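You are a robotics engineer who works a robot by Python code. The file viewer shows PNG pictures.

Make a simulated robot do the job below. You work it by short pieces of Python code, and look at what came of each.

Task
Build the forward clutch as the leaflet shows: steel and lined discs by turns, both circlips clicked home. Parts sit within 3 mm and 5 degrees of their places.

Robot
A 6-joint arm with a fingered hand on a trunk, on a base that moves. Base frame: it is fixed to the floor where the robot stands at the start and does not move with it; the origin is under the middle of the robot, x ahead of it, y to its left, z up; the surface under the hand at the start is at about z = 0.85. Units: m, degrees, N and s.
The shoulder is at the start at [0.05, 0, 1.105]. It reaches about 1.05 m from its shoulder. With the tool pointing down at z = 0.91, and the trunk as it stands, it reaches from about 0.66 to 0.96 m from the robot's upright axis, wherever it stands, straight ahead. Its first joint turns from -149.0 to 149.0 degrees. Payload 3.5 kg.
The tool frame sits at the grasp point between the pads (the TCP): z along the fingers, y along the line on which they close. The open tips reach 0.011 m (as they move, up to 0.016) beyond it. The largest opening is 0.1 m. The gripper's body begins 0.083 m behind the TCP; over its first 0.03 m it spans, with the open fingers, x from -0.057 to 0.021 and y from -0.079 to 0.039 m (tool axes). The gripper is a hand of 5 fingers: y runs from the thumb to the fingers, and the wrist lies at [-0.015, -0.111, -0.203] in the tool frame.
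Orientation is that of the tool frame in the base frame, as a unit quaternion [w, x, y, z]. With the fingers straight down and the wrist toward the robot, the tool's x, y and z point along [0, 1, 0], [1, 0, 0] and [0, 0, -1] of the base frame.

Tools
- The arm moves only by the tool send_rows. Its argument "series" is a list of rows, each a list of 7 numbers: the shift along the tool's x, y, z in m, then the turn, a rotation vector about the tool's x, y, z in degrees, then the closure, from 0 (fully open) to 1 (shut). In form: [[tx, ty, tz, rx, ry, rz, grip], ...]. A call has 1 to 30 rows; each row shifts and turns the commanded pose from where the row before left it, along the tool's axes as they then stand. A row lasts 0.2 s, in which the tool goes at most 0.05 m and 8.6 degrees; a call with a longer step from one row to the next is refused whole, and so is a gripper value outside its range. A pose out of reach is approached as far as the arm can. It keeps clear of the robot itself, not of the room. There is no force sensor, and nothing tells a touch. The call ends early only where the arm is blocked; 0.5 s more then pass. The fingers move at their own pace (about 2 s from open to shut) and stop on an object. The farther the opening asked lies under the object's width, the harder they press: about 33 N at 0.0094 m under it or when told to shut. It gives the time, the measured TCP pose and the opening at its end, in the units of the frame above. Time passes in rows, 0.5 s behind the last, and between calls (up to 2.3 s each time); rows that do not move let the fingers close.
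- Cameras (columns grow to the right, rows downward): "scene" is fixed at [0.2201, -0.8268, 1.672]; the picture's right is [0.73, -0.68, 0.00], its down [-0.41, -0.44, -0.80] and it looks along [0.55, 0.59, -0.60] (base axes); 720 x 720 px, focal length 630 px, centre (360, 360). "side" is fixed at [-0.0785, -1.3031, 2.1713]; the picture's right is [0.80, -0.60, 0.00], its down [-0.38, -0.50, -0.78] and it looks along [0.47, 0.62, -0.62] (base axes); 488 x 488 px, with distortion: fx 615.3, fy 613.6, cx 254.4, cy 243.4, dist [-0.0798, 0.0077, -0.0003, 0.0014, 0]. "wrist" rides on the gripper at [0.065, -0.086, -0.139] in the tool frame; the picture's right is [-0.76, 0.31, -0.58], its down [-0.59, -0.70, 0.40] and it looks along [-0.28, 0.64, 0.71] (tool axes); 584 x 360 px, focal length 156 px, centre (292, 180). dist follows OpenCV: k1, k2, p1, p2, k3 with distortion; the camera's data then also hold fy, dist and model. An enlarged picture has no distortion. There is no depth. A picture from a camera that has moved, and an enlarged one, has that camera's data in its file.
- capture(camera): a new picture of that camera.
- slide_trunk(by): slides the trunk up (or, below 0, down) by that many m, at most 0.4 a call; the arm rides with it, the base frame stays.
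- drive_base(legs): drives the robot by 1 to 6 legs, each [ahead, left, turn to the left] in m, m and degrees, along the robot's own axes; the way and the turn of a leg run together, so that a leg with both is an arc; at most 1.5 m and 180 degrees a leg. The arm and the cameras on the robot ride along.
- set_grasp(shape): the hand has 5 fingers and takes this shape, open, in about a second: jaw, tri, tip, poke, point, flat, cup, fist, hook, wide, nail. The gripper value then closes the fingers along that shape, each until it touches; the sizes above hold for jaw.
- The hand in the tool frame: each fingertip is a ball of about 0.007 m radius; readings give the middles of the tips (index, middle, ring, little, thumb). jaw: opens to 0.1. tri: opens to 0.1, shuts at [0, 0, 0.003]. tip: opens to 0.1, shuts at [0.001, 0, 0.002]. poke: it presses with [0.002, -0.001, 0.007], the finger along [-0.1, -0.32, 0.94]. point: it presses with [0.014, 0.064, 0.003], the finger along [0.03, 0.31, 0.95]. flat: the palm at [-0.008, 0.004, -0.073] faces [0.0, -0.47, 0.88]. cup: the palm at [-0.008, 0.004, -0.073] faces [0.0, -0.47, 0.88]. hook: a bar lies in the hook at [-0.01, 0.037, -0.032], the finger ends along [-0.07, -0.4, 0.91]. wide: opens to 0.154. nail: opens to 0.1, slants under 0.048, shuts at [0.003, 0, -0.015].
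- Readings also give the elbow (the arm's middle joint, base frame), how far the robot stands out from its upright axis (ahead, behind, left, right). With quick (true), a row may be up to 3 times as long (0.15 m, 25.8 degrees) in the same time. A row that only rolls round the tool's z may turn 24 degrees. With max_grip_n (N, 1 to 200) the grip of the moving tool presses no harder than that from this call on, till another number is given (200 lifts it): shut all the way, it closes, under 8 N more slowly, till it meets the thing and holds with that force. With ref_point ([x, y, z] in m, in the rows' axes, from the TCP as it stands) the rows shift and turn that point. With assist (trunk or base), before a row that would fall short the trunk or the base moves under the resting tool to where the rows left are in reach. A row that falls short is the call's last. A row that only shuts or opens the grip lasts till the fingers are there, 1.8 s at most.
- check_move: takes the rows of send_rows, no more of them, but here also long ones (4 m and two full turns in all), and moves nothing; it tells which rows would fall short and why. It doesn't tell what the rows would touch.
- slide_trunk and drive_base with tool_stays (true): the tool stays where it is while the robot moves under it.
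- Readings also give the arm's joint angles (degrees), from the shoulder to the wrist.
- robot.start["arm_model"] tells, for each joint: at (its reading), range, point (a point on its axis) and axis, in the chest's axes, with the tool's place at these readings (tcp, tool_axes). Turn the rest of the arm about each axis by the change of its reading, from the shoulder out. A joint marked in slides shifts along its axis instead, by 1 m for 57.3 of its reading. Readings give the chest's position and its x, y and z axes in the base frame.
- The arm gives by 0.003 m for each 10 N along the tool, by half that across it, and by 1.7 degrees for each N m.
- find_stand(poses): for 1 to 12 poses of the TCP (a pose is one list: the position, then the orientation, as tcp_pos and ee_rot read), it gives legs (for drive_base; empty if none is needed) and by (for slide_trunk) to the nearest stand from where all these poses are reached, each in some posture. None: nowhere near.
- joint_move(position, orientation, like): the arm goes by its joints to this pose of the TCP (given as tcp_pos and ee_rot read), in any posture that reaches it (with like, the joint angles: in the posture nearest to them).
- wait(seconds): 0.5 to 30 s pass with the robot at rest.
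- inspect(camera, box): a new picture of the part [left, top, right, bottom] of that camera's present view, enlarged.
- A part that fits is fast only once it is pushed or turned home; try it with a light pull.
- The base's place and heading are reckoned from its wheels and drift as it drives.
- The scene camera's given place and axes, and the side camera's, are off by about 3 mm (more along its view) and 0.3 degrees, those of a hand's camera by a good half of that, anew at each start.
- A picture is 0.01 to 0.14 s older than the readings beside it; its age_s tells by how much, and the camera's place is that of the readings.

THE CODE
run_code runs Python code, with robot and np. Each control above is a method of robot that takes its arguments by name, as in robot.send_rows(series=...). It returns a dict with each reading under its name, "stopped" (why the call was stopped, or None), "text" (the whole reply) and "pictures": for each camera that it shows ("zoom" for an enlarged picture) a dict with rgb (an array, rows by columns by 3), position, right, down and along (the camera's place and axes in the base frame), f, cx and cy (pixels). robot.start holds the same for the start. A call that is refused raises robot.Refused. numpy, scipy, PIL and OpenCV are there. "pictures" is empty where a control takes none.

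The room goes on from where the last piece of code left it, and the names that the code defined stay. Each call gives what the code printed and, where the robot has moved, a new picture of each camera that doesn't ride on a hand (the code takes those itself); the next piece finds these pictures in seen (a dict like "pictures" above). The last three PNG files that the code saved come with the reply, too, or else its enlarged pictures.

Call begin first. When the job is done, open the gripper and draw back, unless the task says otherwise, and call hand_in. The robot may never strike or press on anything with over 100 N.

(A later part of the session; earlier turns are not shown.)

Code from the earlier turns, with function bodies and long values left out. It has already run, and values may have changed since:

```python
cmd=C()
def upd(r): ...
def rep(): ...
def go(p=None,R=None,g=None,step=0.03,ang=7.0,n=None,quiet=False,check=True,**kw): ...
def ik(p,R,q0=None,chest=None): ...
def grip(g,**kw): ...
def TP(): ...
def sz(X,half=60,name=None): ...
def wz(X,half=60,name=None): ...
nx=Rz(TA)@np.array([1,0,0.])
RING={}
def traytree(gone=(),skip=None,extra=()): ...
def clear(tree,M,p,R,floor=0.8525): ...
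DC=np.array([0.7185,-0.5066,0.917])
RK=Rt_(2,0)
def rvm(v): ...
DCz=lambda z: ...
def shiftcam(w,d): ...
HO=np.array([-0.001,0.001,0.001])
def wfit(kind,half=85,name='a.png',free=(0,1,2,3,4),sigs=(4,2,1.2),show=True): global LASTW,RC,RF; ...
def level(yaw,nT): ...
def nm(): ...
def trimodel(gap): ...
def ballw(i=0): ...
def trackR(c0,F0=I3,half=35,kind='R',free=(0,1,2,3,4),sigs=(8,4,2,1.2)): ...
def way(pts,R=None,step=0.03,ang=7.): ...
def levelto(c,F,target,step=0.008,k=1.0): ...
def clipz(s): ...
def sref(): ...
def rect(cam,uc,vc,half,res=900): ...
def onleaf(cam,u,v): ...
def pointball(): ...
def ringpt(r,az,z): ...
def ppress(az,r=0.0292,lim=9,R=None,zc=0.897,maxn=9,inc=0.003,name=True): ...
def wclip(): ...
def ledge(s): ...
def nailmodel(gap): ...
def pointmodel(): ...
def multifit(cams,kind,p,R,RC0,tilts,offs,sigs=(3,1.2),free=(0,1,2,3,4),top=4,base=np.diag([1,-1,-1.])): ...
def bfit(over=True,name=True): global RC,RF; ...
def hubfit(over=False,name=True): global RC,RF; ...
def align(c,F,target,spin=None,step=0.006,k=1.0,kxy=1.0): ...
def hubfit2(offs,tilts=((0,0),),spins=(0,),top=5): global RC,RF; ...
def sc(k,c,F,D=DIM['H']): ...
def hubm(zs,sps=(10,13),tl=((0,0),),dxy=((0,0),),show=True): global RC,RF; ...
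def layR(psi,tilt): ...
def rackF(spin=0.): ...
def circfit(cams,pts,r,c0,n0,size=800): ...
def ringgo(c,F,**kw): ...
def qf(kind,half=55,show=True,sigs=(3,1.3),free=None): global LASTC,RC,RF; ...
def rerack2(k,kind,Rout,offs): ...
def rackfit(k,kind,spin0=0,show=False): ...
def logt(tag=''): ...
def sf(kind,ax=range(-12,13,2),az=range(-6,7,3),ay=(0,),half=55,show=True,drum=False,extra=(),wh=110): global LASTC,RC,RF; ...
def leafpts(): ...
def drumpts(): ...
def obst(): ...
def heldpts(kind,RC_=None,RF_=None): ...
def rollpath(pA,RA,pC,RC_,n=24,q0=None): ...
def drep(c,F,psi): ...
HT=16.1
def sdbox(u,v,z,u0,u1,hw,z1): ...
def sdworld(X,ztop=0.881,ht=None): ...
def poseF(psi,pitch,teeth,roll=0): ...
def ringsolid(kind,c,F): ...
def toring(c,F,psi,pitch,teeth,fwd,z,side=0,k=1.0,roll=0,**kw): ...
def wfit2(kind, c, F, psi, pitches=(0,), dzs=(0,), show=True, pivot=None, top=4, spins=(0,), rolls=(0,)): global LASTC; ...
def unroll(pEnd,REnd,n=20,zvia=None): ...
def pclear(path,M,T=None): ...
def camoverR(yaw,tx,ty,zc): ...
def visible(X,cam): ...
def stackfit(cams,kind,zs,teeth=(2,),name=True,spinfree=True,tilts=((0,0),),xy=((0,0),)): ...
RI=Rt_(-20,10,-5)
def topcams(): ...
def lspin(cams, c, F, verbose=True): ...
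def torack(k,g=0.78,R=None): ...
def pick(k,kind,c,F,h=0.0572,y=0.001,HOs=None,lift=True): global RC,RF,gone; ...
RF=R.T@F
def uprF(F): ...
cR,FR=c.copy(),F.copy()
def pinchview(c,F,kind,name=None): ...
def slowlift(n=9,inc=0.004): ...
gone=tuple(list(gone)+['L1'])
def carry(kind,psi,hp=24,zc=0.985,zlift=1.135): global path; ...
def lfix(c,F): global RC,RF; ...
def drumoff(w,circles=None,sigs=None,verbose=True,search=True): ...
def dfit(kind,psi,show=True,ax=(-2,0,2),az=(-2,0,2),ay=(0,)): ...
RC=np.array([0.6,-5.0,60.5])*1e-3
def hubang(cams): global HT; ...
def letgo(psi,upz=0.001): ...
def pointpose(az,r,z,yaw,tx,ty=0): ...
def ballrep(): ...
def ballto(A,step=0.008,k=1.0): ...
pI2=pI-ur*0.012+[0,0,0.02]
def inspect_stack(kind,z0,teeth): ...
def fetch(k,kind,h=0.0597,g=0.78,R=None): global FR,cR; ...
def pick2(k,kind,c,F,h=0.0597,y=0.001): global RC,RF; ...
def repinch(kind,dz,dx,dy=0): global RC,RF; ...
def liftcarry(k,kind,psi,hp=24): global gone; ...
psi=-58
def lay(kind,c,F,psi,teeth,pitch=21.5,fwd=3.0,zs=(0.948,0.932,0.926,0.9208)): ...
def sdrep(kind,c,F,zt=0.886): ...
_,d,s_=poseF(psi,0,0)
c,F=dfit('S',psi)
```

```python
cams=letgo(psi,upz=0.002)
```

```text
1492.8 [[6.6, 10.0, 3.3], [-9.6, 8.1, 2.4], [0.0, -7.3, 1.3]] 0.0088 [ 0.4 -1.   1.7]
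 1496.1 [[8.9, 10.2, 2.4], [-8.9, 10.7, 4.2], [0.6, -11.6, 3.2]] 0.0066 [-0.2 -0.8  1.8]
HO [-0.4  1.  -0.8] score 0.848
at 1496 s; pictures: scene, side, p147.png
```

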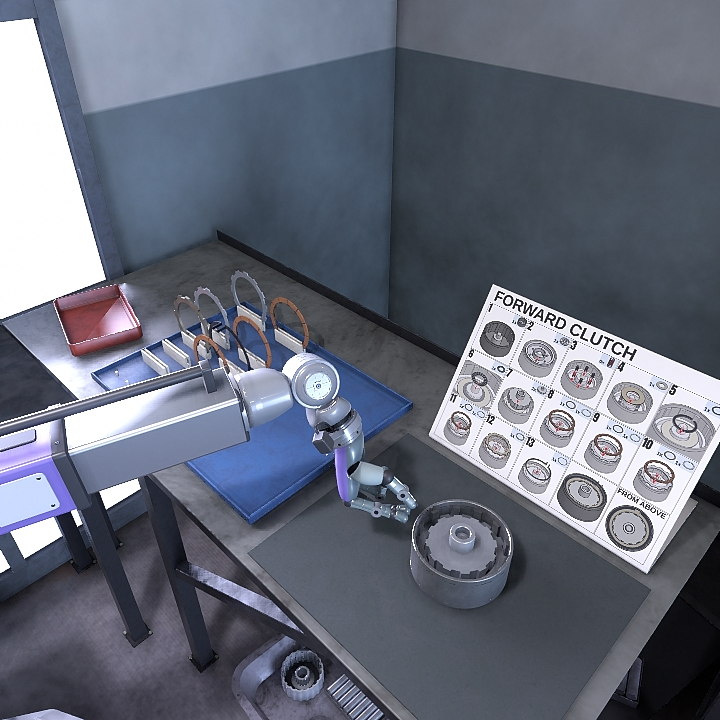

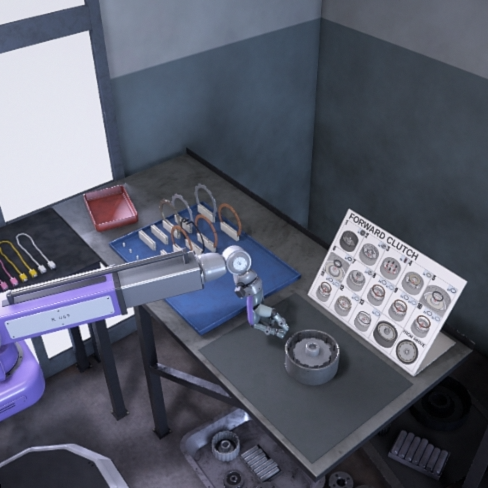

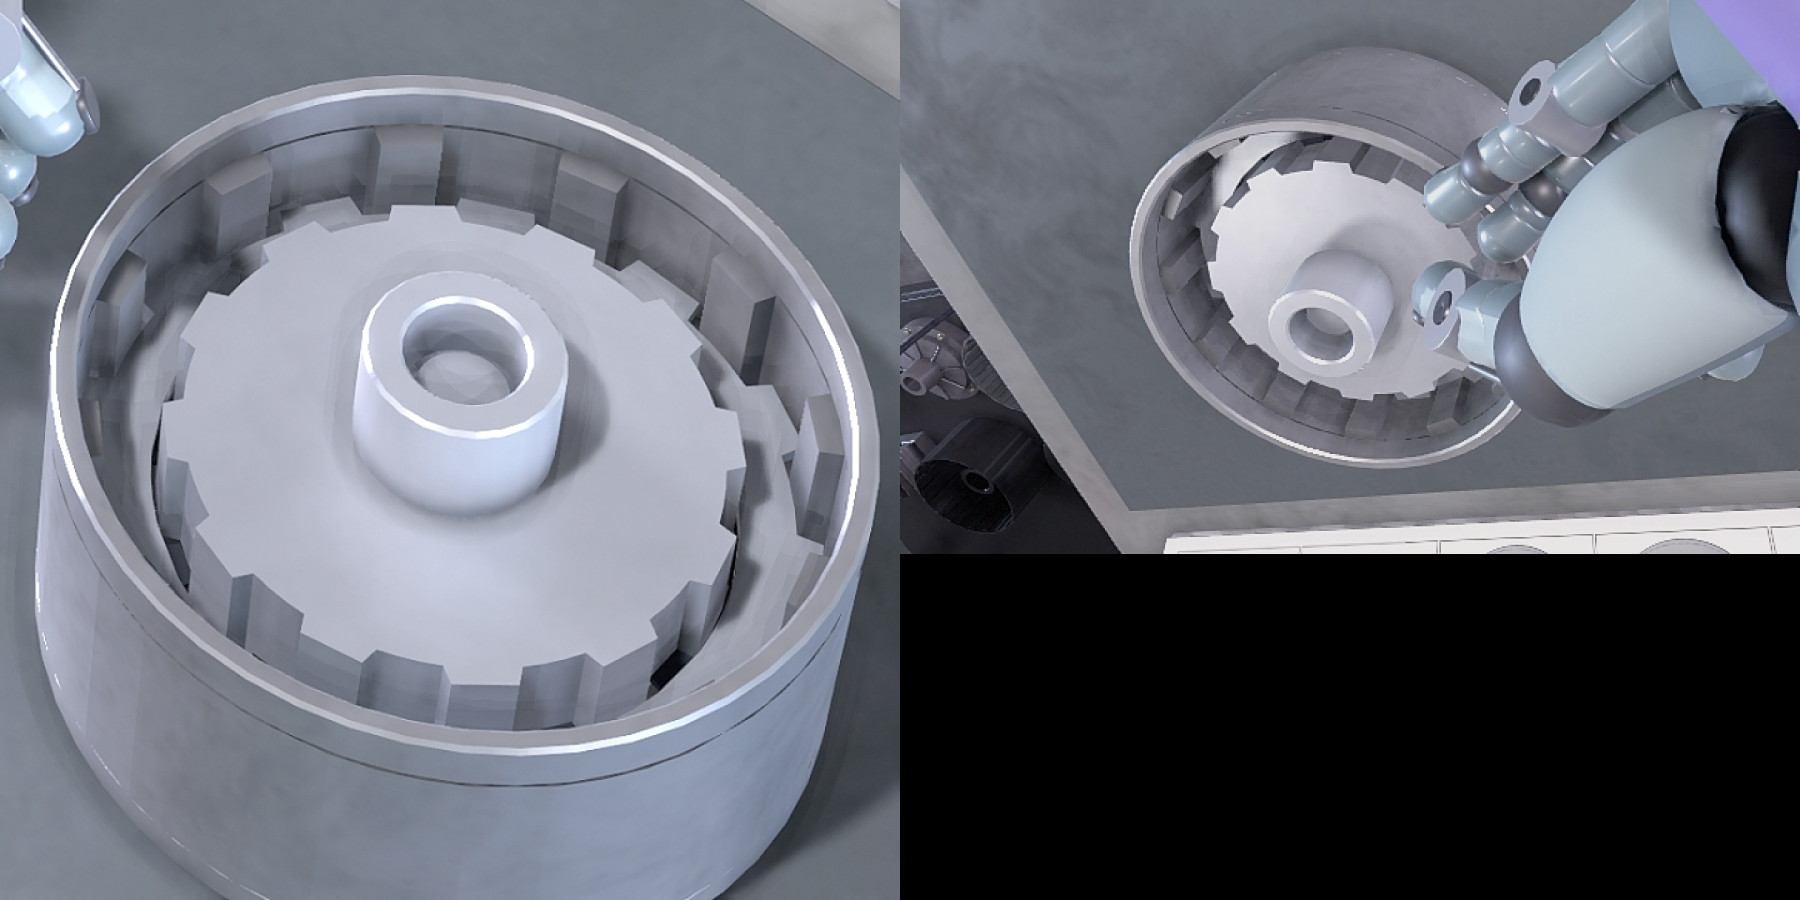

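```python
def backinspect(kind,z0,teeth):
    way([(cmd.p+[0,0,0.045],cmd.R)],step=0.02)
    path=unroll(pI2+[0,0,0.01],RI); cl=pclear(path,trimodel(12)); assert cl>15, cl
    way(path,step=0.03,ang=8); return inspect_stack(kind,z0,teeth)
c,F,cams=backinspect('S',0.8873,(0,2,4))
Tn=traytree(tuple(list(gone)+['L2']),None,[])
for lean in (0,-30,30):
    R_=rvm(nx*lean)@RK; p_=RING['L2']-R_@np.array([0,0.002,0.0605])
    print(lean,p_.round(3),[round(min(clear(Tn,trimodel(g_),p_-R_[:,2]*t,R_) for t in (0,0.01,0.02,0.03))*1000,1) for g_ in (0,13,20)],ik(p_,R_,[-15,95,0,8,0,-60,0])[0].round())
```

```text
HO [-0.4 -0.3 -0.6] score 0.813
score 0.83 off -0.6 0.5 z 0.8876 tilt -0.5 0.3 teeth 0.9
hub teeth 15.8 off [-0.   0.5]
0 [0.678 0.101 0.975] [np.float64(4.1), np.float64(-1.5), np.float64(-3.7)] [-16.  97.   0.   7. -10. -61.  16.]
-30 [0.677 0.131 0.967] [np.float64(13.4), np.float64(9.3), np.float64(7.8)] [-28.  94.   0.   9. -41. -71.  21.]
30 [0.679 0.071 0.967] [np.float64(14.3), np.float64(10.1), np.float64(8.5)] [ -4.  93.   0.   6.  28. -55.   3.]
at 1506 s; pictures: scene, side, p148.png
```

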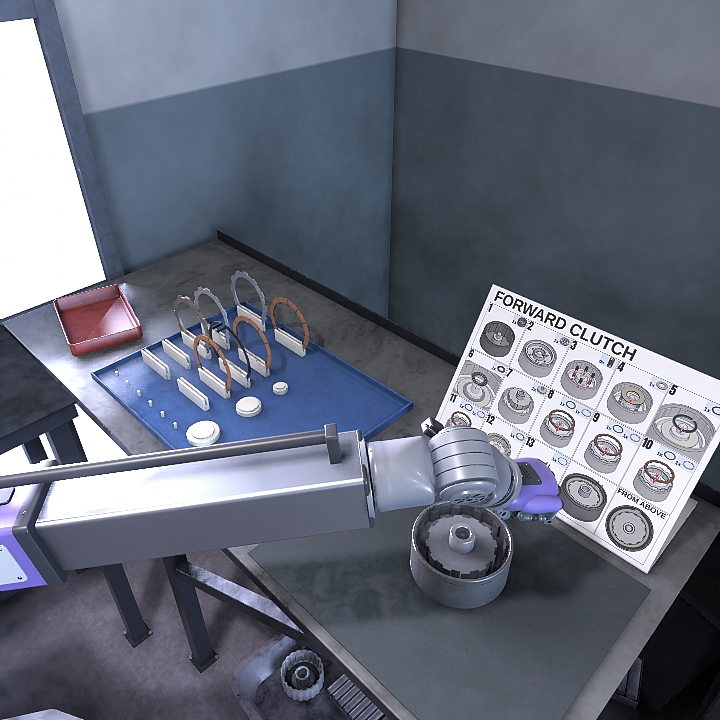

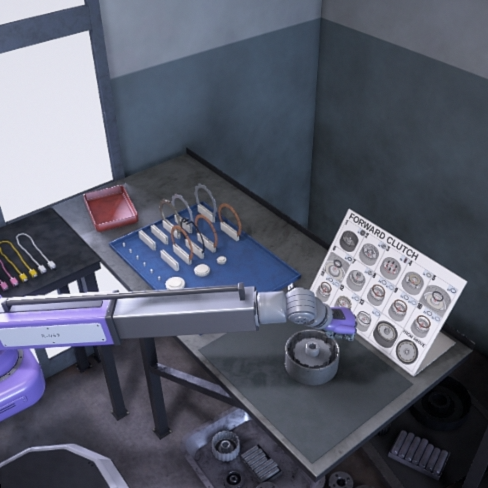

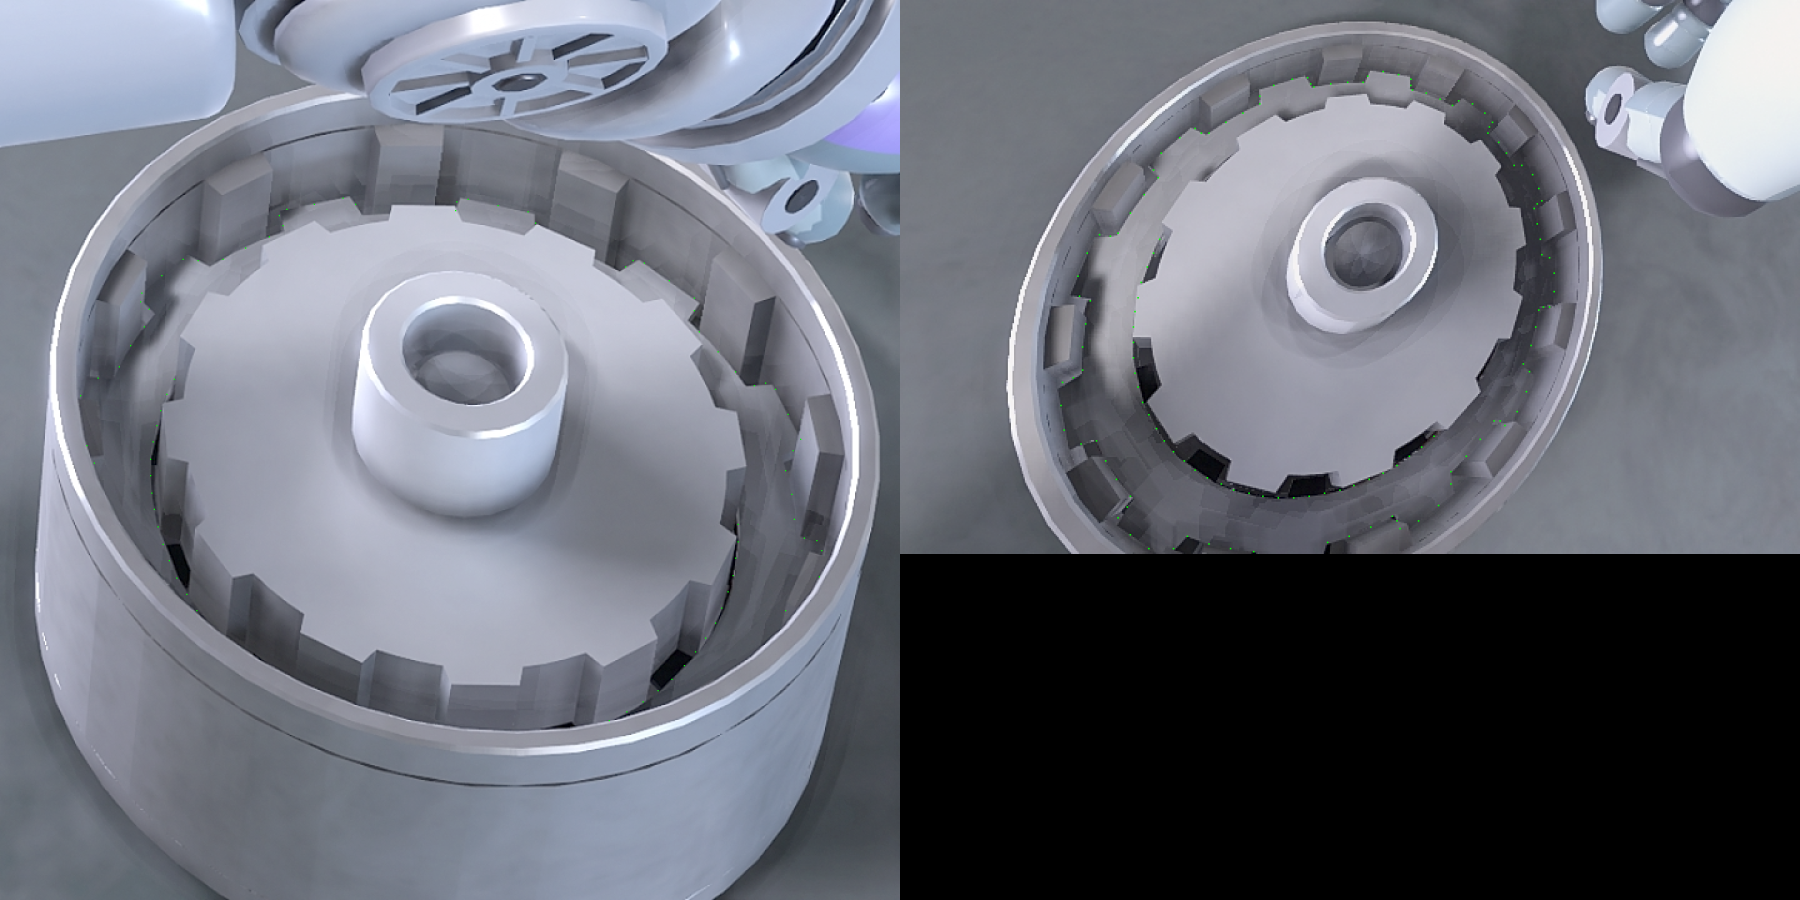

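```python
def torack(k,g=0.78,R=None):
    R=RK if R is None else R
    grip(g,max_grip_n=200); pa=RING[k]+[0.002,-0.002,0]-R[:,2]*0.096
    way([(np.r_[cmd.p[:2],1.06],cmd.R),(np.r_[pa[:2],1.06],R),(pa,R)],step=0.04)
    HO[:]=[-0.002,0.0024,0.0005]
def fetch(k,kind,h=0.0605,g=0.78,R=None):
    global cR,FR
    torack(k,g=g,R=R)
    c,F,v=rackfit(k,kind)
    if kind=='L':
        cams=[sz(c,55),shiftcam(wz(c-HO,100),HO)]; F=lspin(cams,c,F)
    assert np.linalg.norm(c-RING[k])<0.006, c
    c[2]=RING[k][2]; cR,FR=c.copy(),F.copy()
    return pick2(k,kind,c,F,h=h,y=0.002)
c,F=fetch('L2','L',R=rvm(nx*-30)@RK,g=0.8)
```

```text
hand off [-1.4 -4.1 -2.6] score 0.762
ring c [0.6802 0.0991 0.9164] n [ 0.999  0.044 -0.029] score 0.690 {}
in tool [ 0.3  1.7 92.5] HO [-3.4 -1.7 -2.1] tilt -1.6 twist 0.5 spin 0.0
 groove phase 2.4 strength 4.3
in tool [ 2.6  3.6 90.4] HO [-4.2 -0.5  2.3]
in tool [ 1.   1.1 72.3] HO [-1.9 -1.7 -1.6]
in tool [ 0.5  7.4 73.7] HO [-8.   3.9  7.3]
offs [[-3.3, -2.2, -0.9], [-2.4, 2.4, 1.0], [-4.2, -1.4, 3.0], [-2.2, -2.4, -0.3], [-8.4, 3.0, 8.9]]
 1520.0 [[7.6, 5.0, 1.8], [-7.2, 5.3, 4.5], [-0.3, -5.9, 1.9]] 0.0 [ 0.6 -0.3  1.7]
score 0.691 c [0.6793 0.0994 0.916 ] n [ 0.999  0.037 -0.031]
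 RC [-0.6  1.2 59.1] n [0.022 0.999 0.024] tip R [57.9 55.  57. ] tip n [ 2.6  2.7 -8.5]
true tips R [55.9 53.1 55. ]
lean at top 3.4 mm
at 1520 s; pictures: scene, side, p149.png
```

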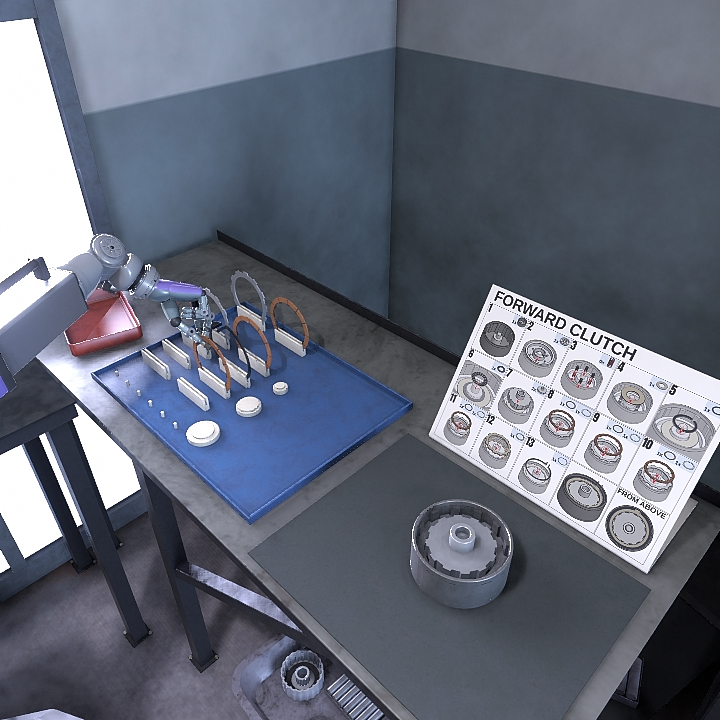

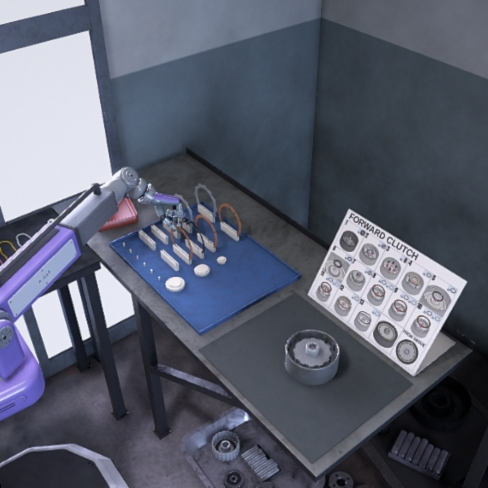

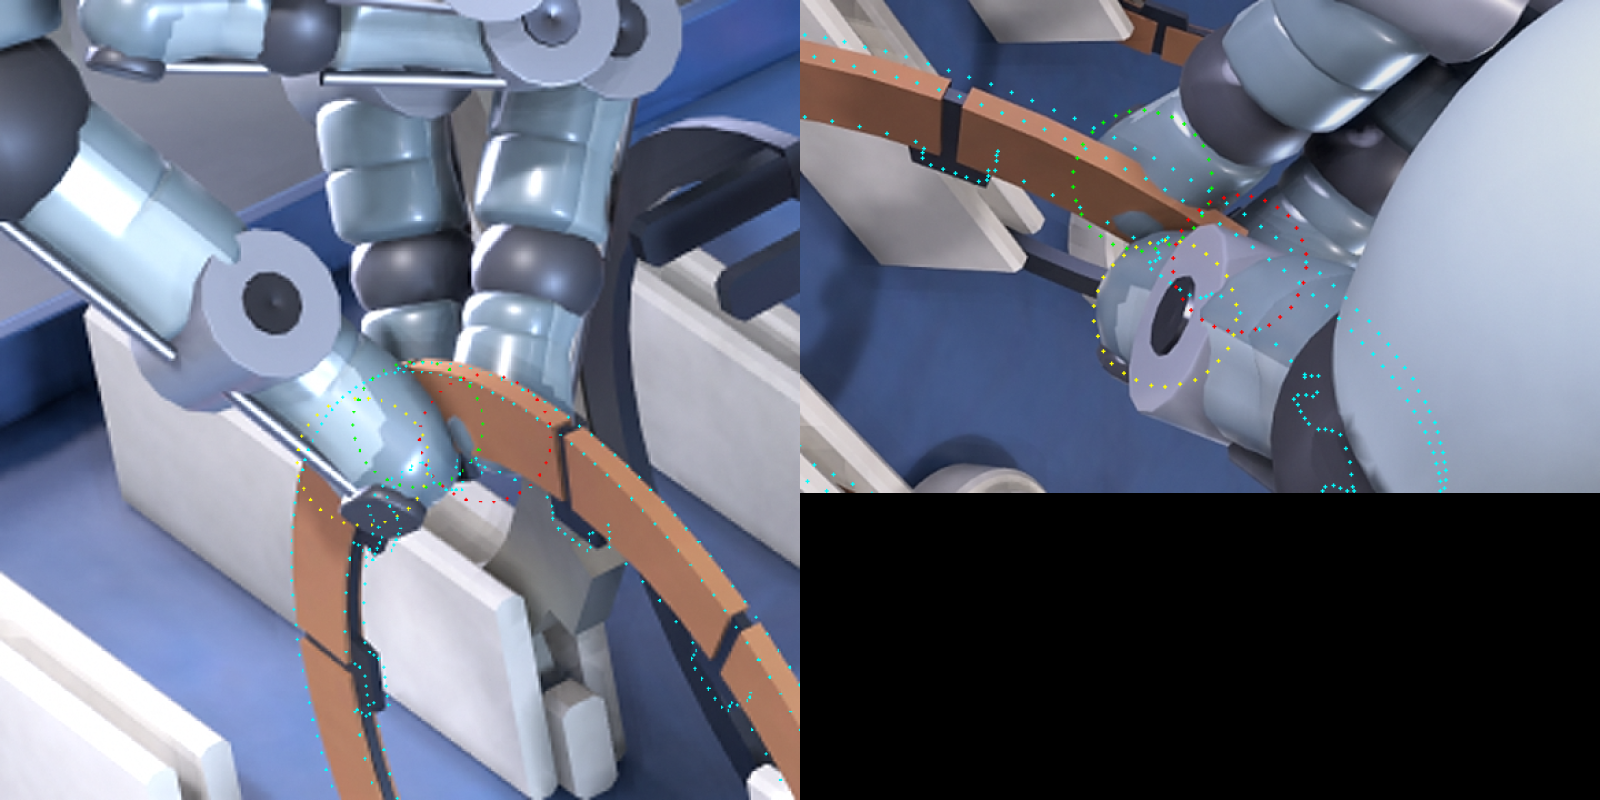

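```python
def repinch(kind,dh,dx,dy=0):
    global RC,RF
    grip(0.86); go(cmd.p+nx*dx+cmd.R[:,0]*dy-cmd.R[:,2]*dh,quiet=True); grip(0.95); grip(1.0); upd(robot.wait(seconds=1.5)); logt()
    p,R=TP(); RC=R.T@(cR-p-HO); RF=R.T@FR
    c,F=sf(kind,ax=(-2,0,2),az=(0,),show=False); pinchview(c,F,kind); print('lean at top %.1f mm'%(-F[2,2]*0.11*1000)); return c,F
HO[:]=[-0.002,0.0,0.0005]
c,F=repinch('L',0.003,-0.002)
```

```text
1526.1 [[8.6, 6.3, 1.2], [-8.9, 6.1, 2.7], [0.1, -5.8, 0.9]] 0.0 [ 0.2 -0.5  2.9]
score 0.712 c [0.6795 0.1014 0.9149] n [ 1.     0.024 -0.004]
 RC [ 1.8  1.2 61.5] n [-0.005  1.     0.009] tip R [60.8 59.8 60.6] tip n [ 4.6  4.5 -7.5]
true tips R [58.8 57.9 58.6]
lean at top 0.4 mm
at 1526 s; pictures: scene, side, p150.png
```

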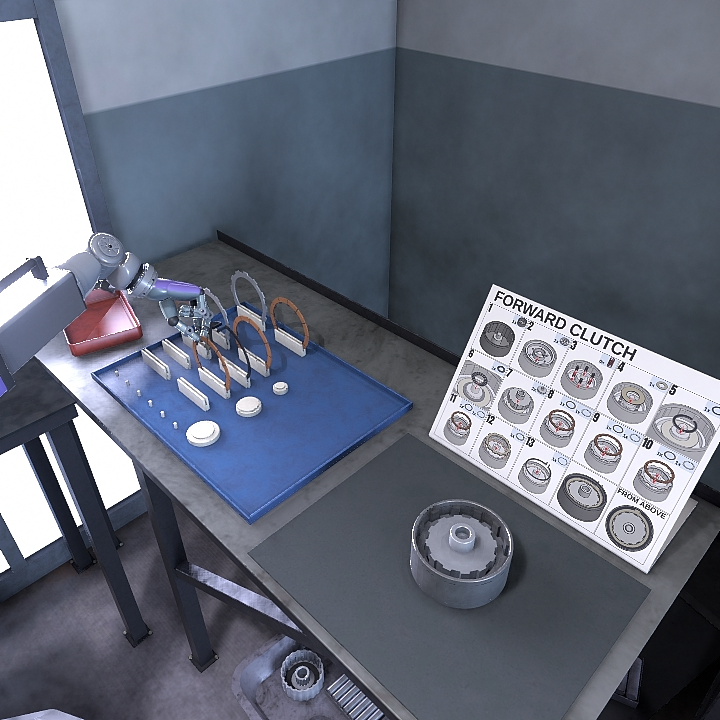

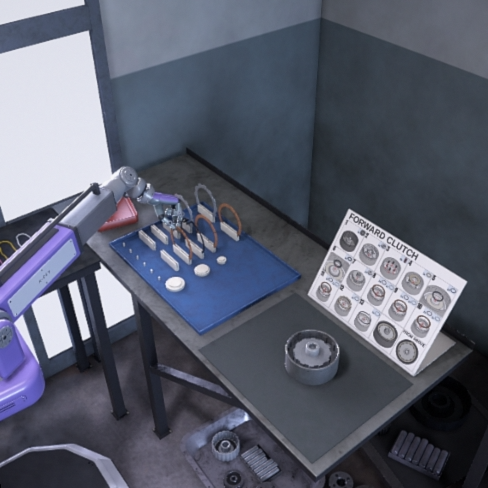

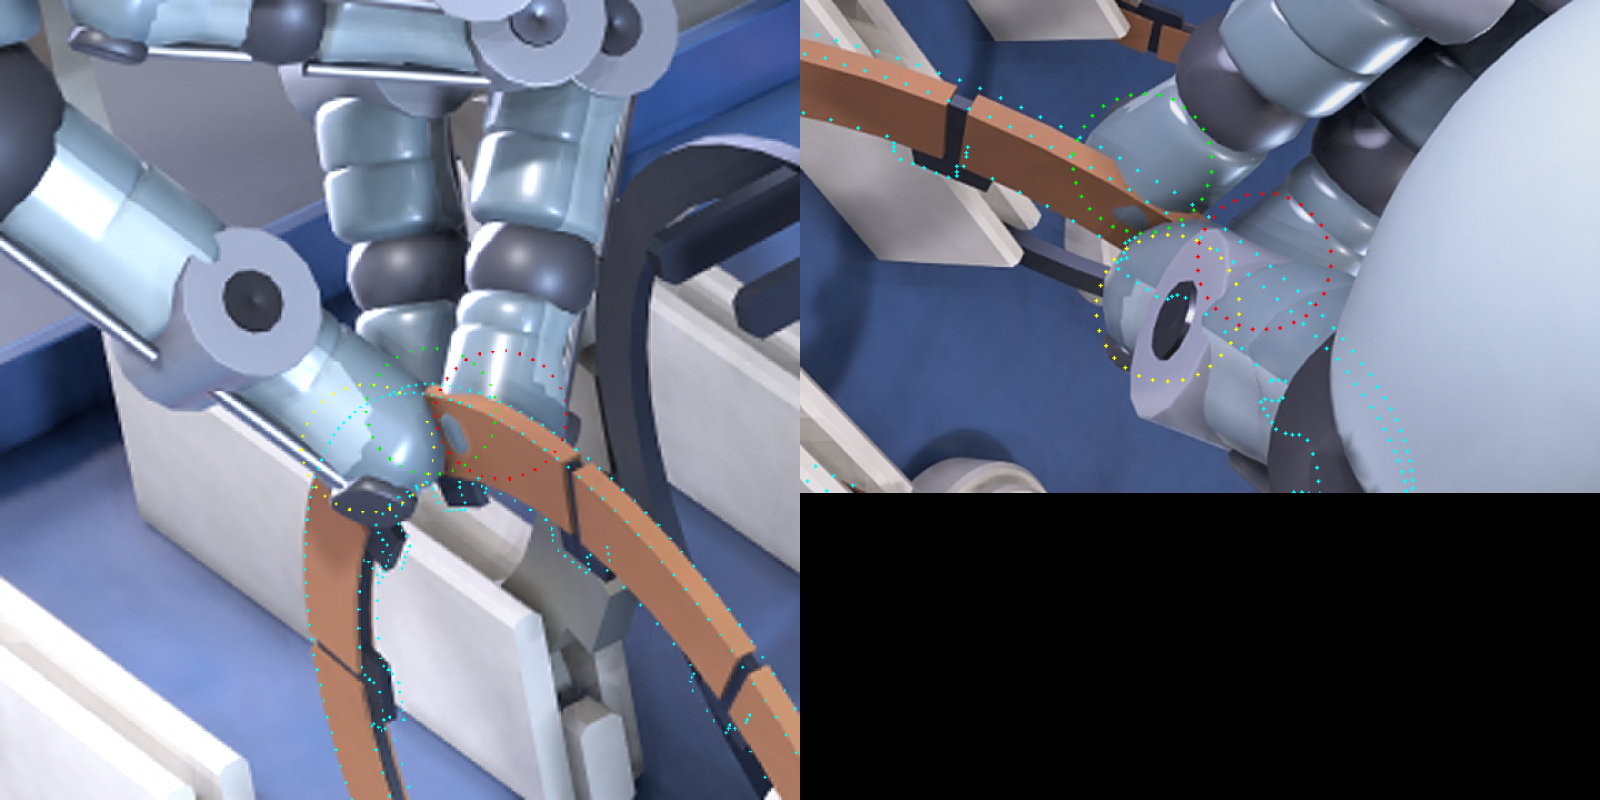

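```python
psi=-59
c,F=liftcarry('L2','L',psi)
hubang(LASTC); TE=(HT-15)%30
```

```text
1527.0 [[8.6, 6.3, 1.2], [-8.9, 6.1, 2.7], [0.1, -5.8, 0.9]] 0.0 [-1.2 -1.4  2.6]
 1528.0 [[7.9, 5.8, 1.5], [-8.9, 6.1, 2.7], [0.1, -5.8, 0.9]] 0.0 [-1.1 -0.4  2.7]
 1528.6 [[7.9, 5.8, 1.5], [-8.9, 6.1, 2.7], [0.1, -5.8, 0.9]] 0.0 [ 0.4 -0.   1.6]
 1529.3 [[7.9, 5.8, 1.5], [-8.9, 6.1, 2.7], [0.1, -5.8, 0.9]] 0.0 [ 1.2 -1.1  2.5]
 1530.2 [[8.6, 6.1, 1.0], [-7.9, 5.8, 3.1], [0.5, -4.9, 1.3]] 0.0 [ 0.7 -1.5  1.8]
 1530.9 [[8.6, 6.1, 1.0], [-7.9, 5.8, 3.1], [0.5, -4.9, 1.3]] 0.0 [ 1.  -0.4  2. ]
 1531.6 [[8.6, 6.1, 1.0], [-7.9, 5.8, 3.1], [0.5, -4.9, 1.3]] 0.0 [-1.4 -0.7  1.5]
 1532.4 [[8.6, 6.1, 1.0], [-8.1, 4.3, 2.4], [2.3, -6.2, 1.3]] 0.0 [ 0.4 -1.3  1.6]
 1533.3 [[8.6, 6.1, 1.0], [-8.1, 4.3, 2.4], [2.3, -6.2, 1.3]] 0.0 [-0.4 -0.9  2.7]
score 0.858 c [0.6758 0.1024 0.9508] n [ 0.998 -0.063 -0.005]
 RC [ 2.9 -2.2 60.9] n [-0.08   0.995  0.052] tip R [60.6 59.7 59.3] tip n [ 4.6  4.3 -7.1]
path clear 21 [  21.   97.    0.   12.  -18.  -74. -141.]
 1535.2 [[8.6, 6.1, 1.0], [-8.1, 4.3, 2.4], [2.3, -6.2, 1.3]] 0.0 [-0.  -0.9  3.3]
 1539.4 [[10.1, 7.0, 1.5], [-8.1, 4.3, 2.4], [2.1, -4.9, 1.1]] 0.0 [-0.5  0.4  1.7]
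 1544.7 [[8.4, 7.4, 1.5], [-8.7, 4.6, 3.2], [0.7, -5.3, 0.8]] 0.0 [-2.3 -1.   0.5]
score 0.787 c [ 0.6793 -0.4075  0.9909] n [ 0.69   0.437 -0.577]
 RC [ 2.6 -4.  61.1] n [-0.17   0.981  0.088] tip R [60.8 59.4 60. ] tip n [ 4.9  5.2 -6.3]
 1549.0 [[8.4, 7.4, 1.5], [-8.7, 4.6, 3.2], [0.7, -5.3, 0.8]] 0.0 [-1.4 -0.2  0. ]
HO [-1.1 -0.1 -0.8] score 0.763
score 0.800 c [ 0.7172 -0.5066  0.9858] n [-0.022  0.367 -0.93 ]
 RC [ 2.4 -3.7 60.3] n [-0.17   0.982  0.081] tip R [59.9 58.5 59.3] tip n [ 5.2  5.4 -6.1]
 groove phase 1.3 strength 14.4
 ring: fwd -0.6 side -0.8 z 0.9859 | pitch 18.9 roll -9.2 | teeth 25.1 | far z 0.9673 near z 1.0045
hub teeth 15.8 off [0.4 0.6]
at 1549 s; pictures: scene, side, p151.png
```

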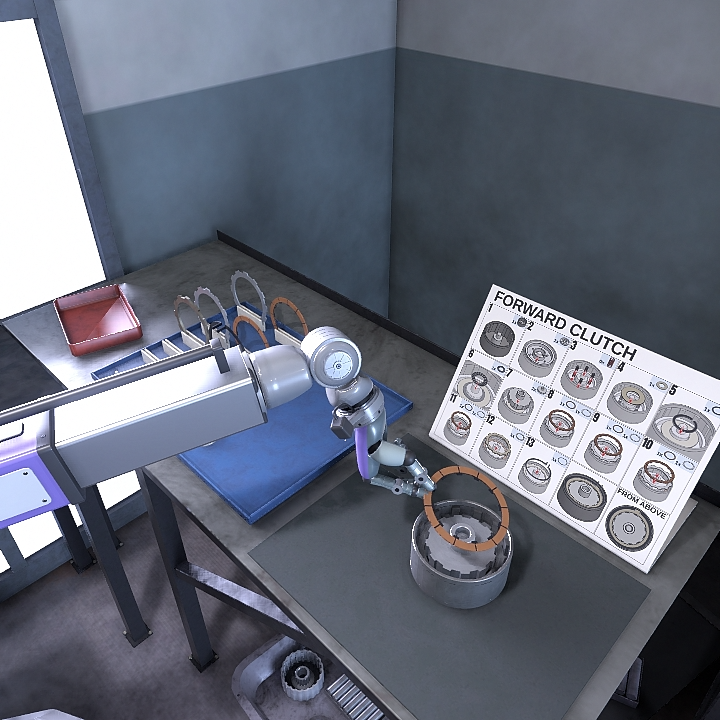

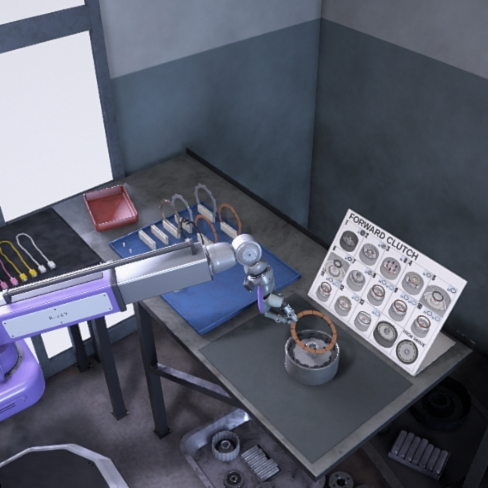

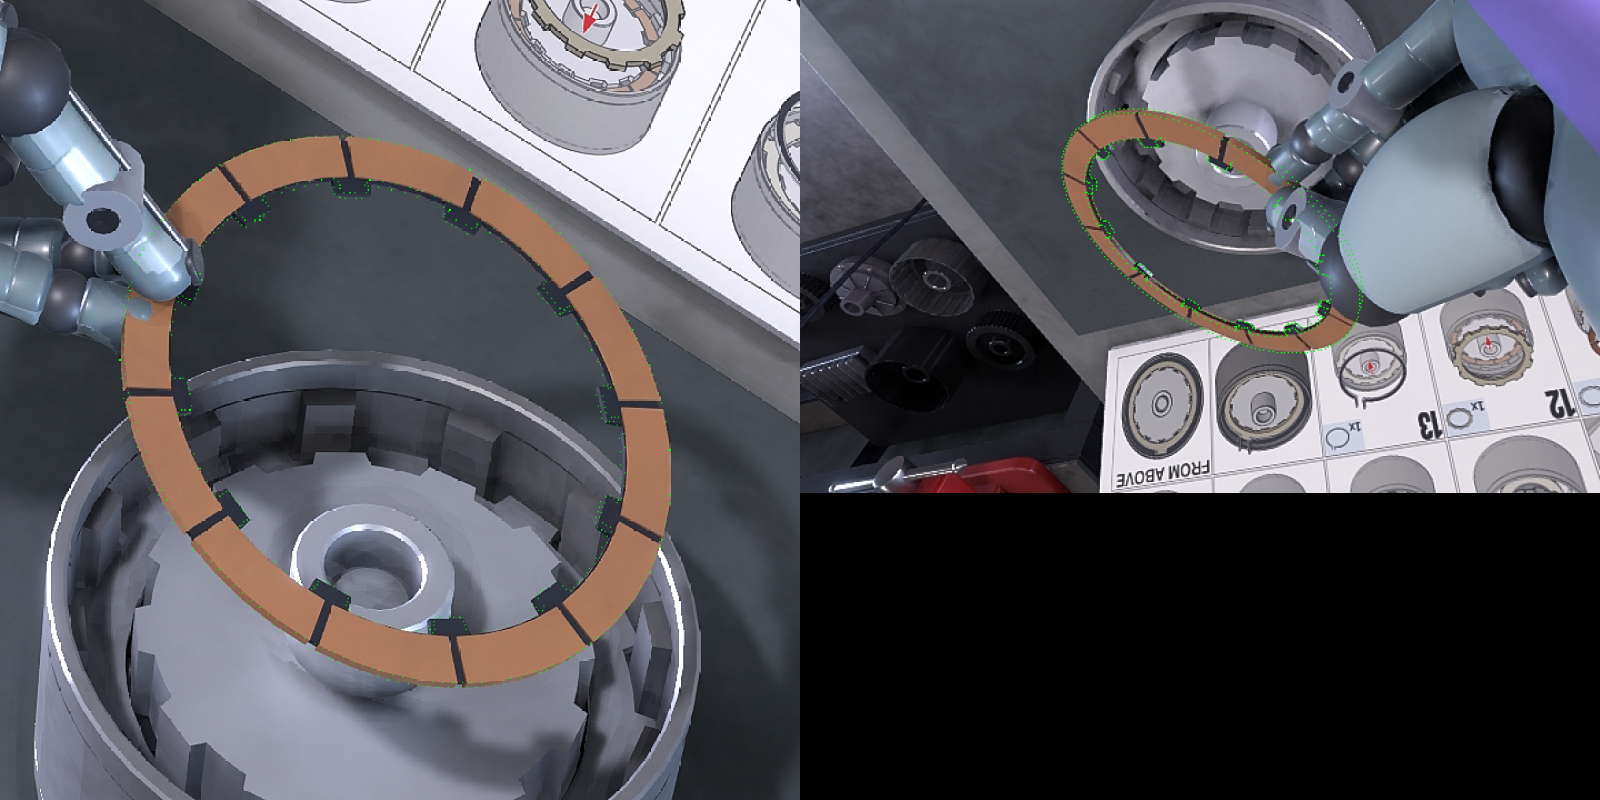

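```python
c,F=lay('L',c,F,psi,TE,pitch=21,fwd=3.0,zs=(0.948,0.932,0.926,0.9200)); sdrep('L',c,F); rep()
```

```text
HO [-1.   0.1 -0.8] score 0.616
score 0.809 c [ 0.7206 -0.5092  0.9477] n [-0.186  0.318 -0.93 ]
 RC [ 2.2 -3.9 60.7] n [-0.164  0.984  0.076] tip R [60.3 58.8 59.6] tip n [ 5.6  5.8 -5.7]
 groove phase 0.4 strength 13.3
 ring: fwd 3.3 side 0.5 z 0.9476 | pitch 21.5 roll -0.2 | teeth 0.6 | far z 0.9266 near z 0.9687
 1550.4 [[8.4, 7.4, 1.5], [-8.7, 4.6, 3.2], [0.7, -5.3, 0.8]] 0.0 [-0.8 -0.1 -0.2]
HO [-1.4 -0.4 -1.4] score 0.728
score 0.817 c [ 0.7198 -0.5101  0.9319] n [-0.186  0.308 -0.933]
 RC [ 2.3 -4.1 60.4] n [-0.161  0.984  0.077] tip R [60.  58.6 59.4] tip n [ 5.8  5.9 -5.5]
 groove phase -0.3 strength 13.1
 ring: fwd 3.7 side -0.6 z 0.9318 | pitch 21.2 roll 0.1 | teeth 1.1 | far z 0.9110 near z 0.9526
 1551.3 [[8.4, 7.4, 1.5], [-8.7, 4.6, 3.2], [0.7, -5.3, 0.8]] 0.0 [ 0. -1. -0.]
HO [-1.   0.2 -0.7] score 0.773
score 0.817 c [ 0.7196 -0.5089  0.9271] n [-0.183  0.305 -0.935]
 RC [ 1.9 -3.7 61. ] n [-0.16   0.984  0.077] tip R [60.6 59.1 59.9] tip n [ 5.3  5.4 -6. ]
 groove phase 0.2 strength 14.1
 ring: fwd 2.6 side -0.2 z 0.9269 | pitch 20.8 roll 0.0 | teeth 0.7 | far z 0.9065 near z 0.9474
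 1552.4 [[8.4, 7.4, 1.5], [-8.7, 4.6, 3.2], [0.7, -5.3, 0.8]] 0.0 [-2.2 -1.4  1.5]
HO [-1.4  0.2 -0.4] score 0.796
score 0.809 c [ 0.7206 -0.5089  0.9201] n [-0.182  0.304 -0.935]
 RC [ 1.7 -3.5 60.8] n [-0.16   0.984  0.079] tip R [60.4 58.8 59.6] tip n [ 4.9  5.  -6.4]
 groove phase -0.1 strength 15.1
 ring: fwd 3.1 side 0.5 z 0.9203 | pitch 20.7 roll -0.1 | teeth 0.7 | far z 0.9000 near z 0.9405
 1553.5 [[8.4, 7.4, 1.5], [-8.7, 4.6, 3.2], [0.7, -5.3, 0.8]] 0.0 [-0.2 -1.5  1.1]
 clear [spline,hubtooth,wall,hub] [ 0.  -0.2  4.4 -0.1] at az [-12. -81.   5. -59.]
t 1553.5 tcp [ 0.6907 -0.4627  0.9437] err mm [-0.2 -1.5  1.1] rot err [-0.   -0.18 -0.38] gap 0.0 q [21.4, 92.0, 0.0, 11.9, -20.2, -71.7, -148.2] trunk [-0.6, 0.11] stop None
at 1554 s; pictures: scene, side, p152.png
```

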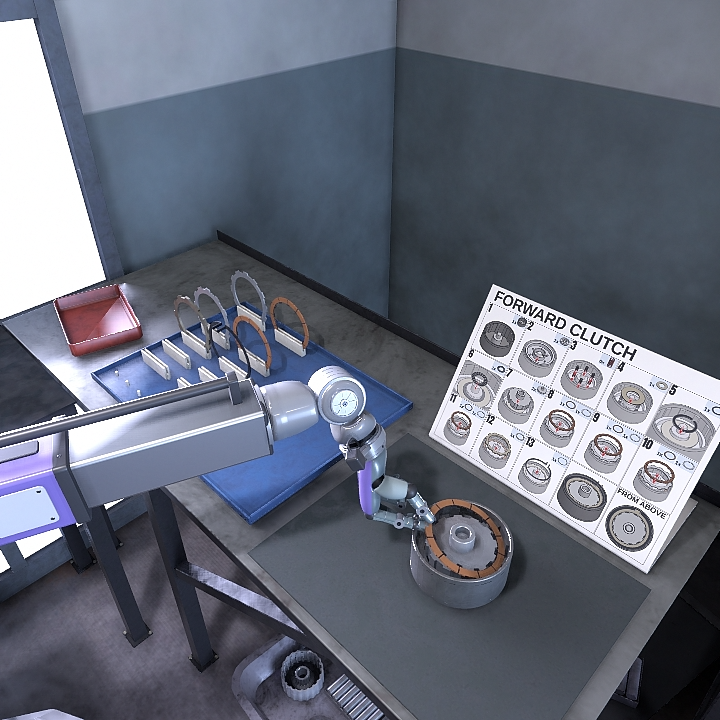

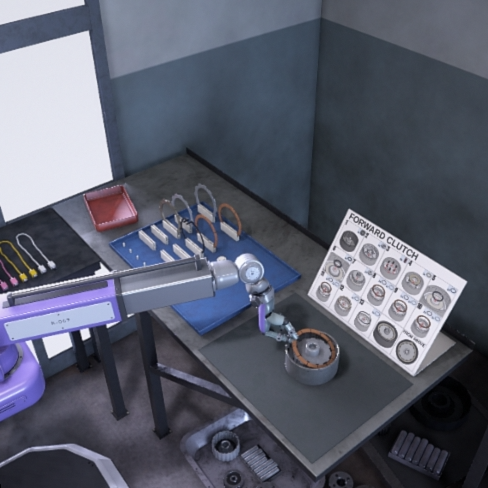

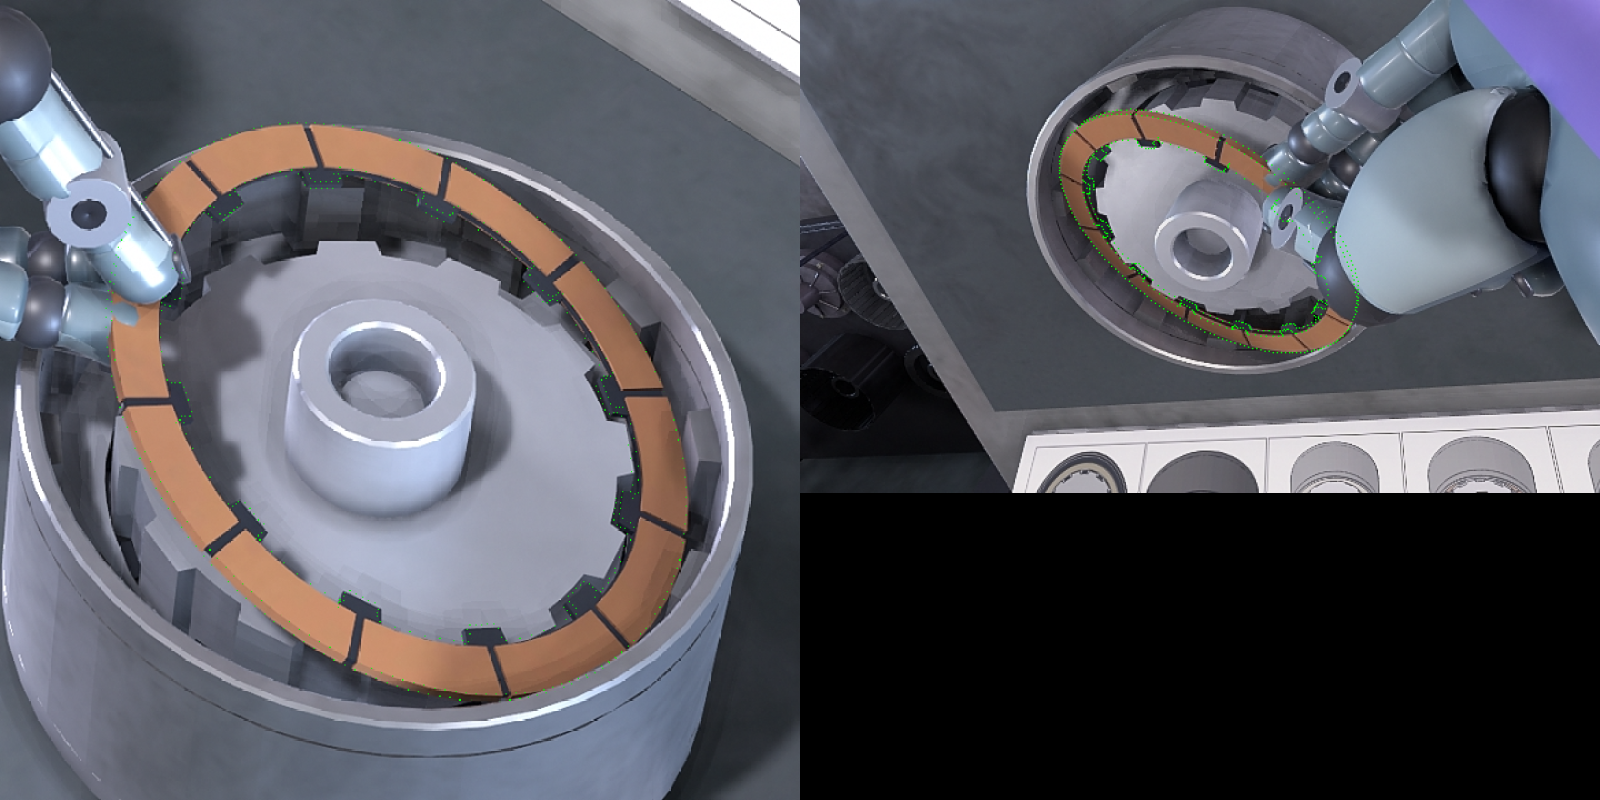

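```python
cams=letgo(psi,upz=0.001)
```

```text
1554.9 [[9.6, 12.0, 2.4], [-9.1, 9.3, 2.9], [0.7, -9.0, 0.9]] 0.0108 [-2.3 -0.7  1.5]
 1558.5 [[9.3, 11.3, 2.8], [-9.8, 10.7, 3.8], [0.1, -12.4, 2.8]] 0.0078 [-1.6  0.2  1.4]
HO [-1.5 -0.3 -0.5] score 0.902
at 1558 s; pictures: scene, side, p153.png
```

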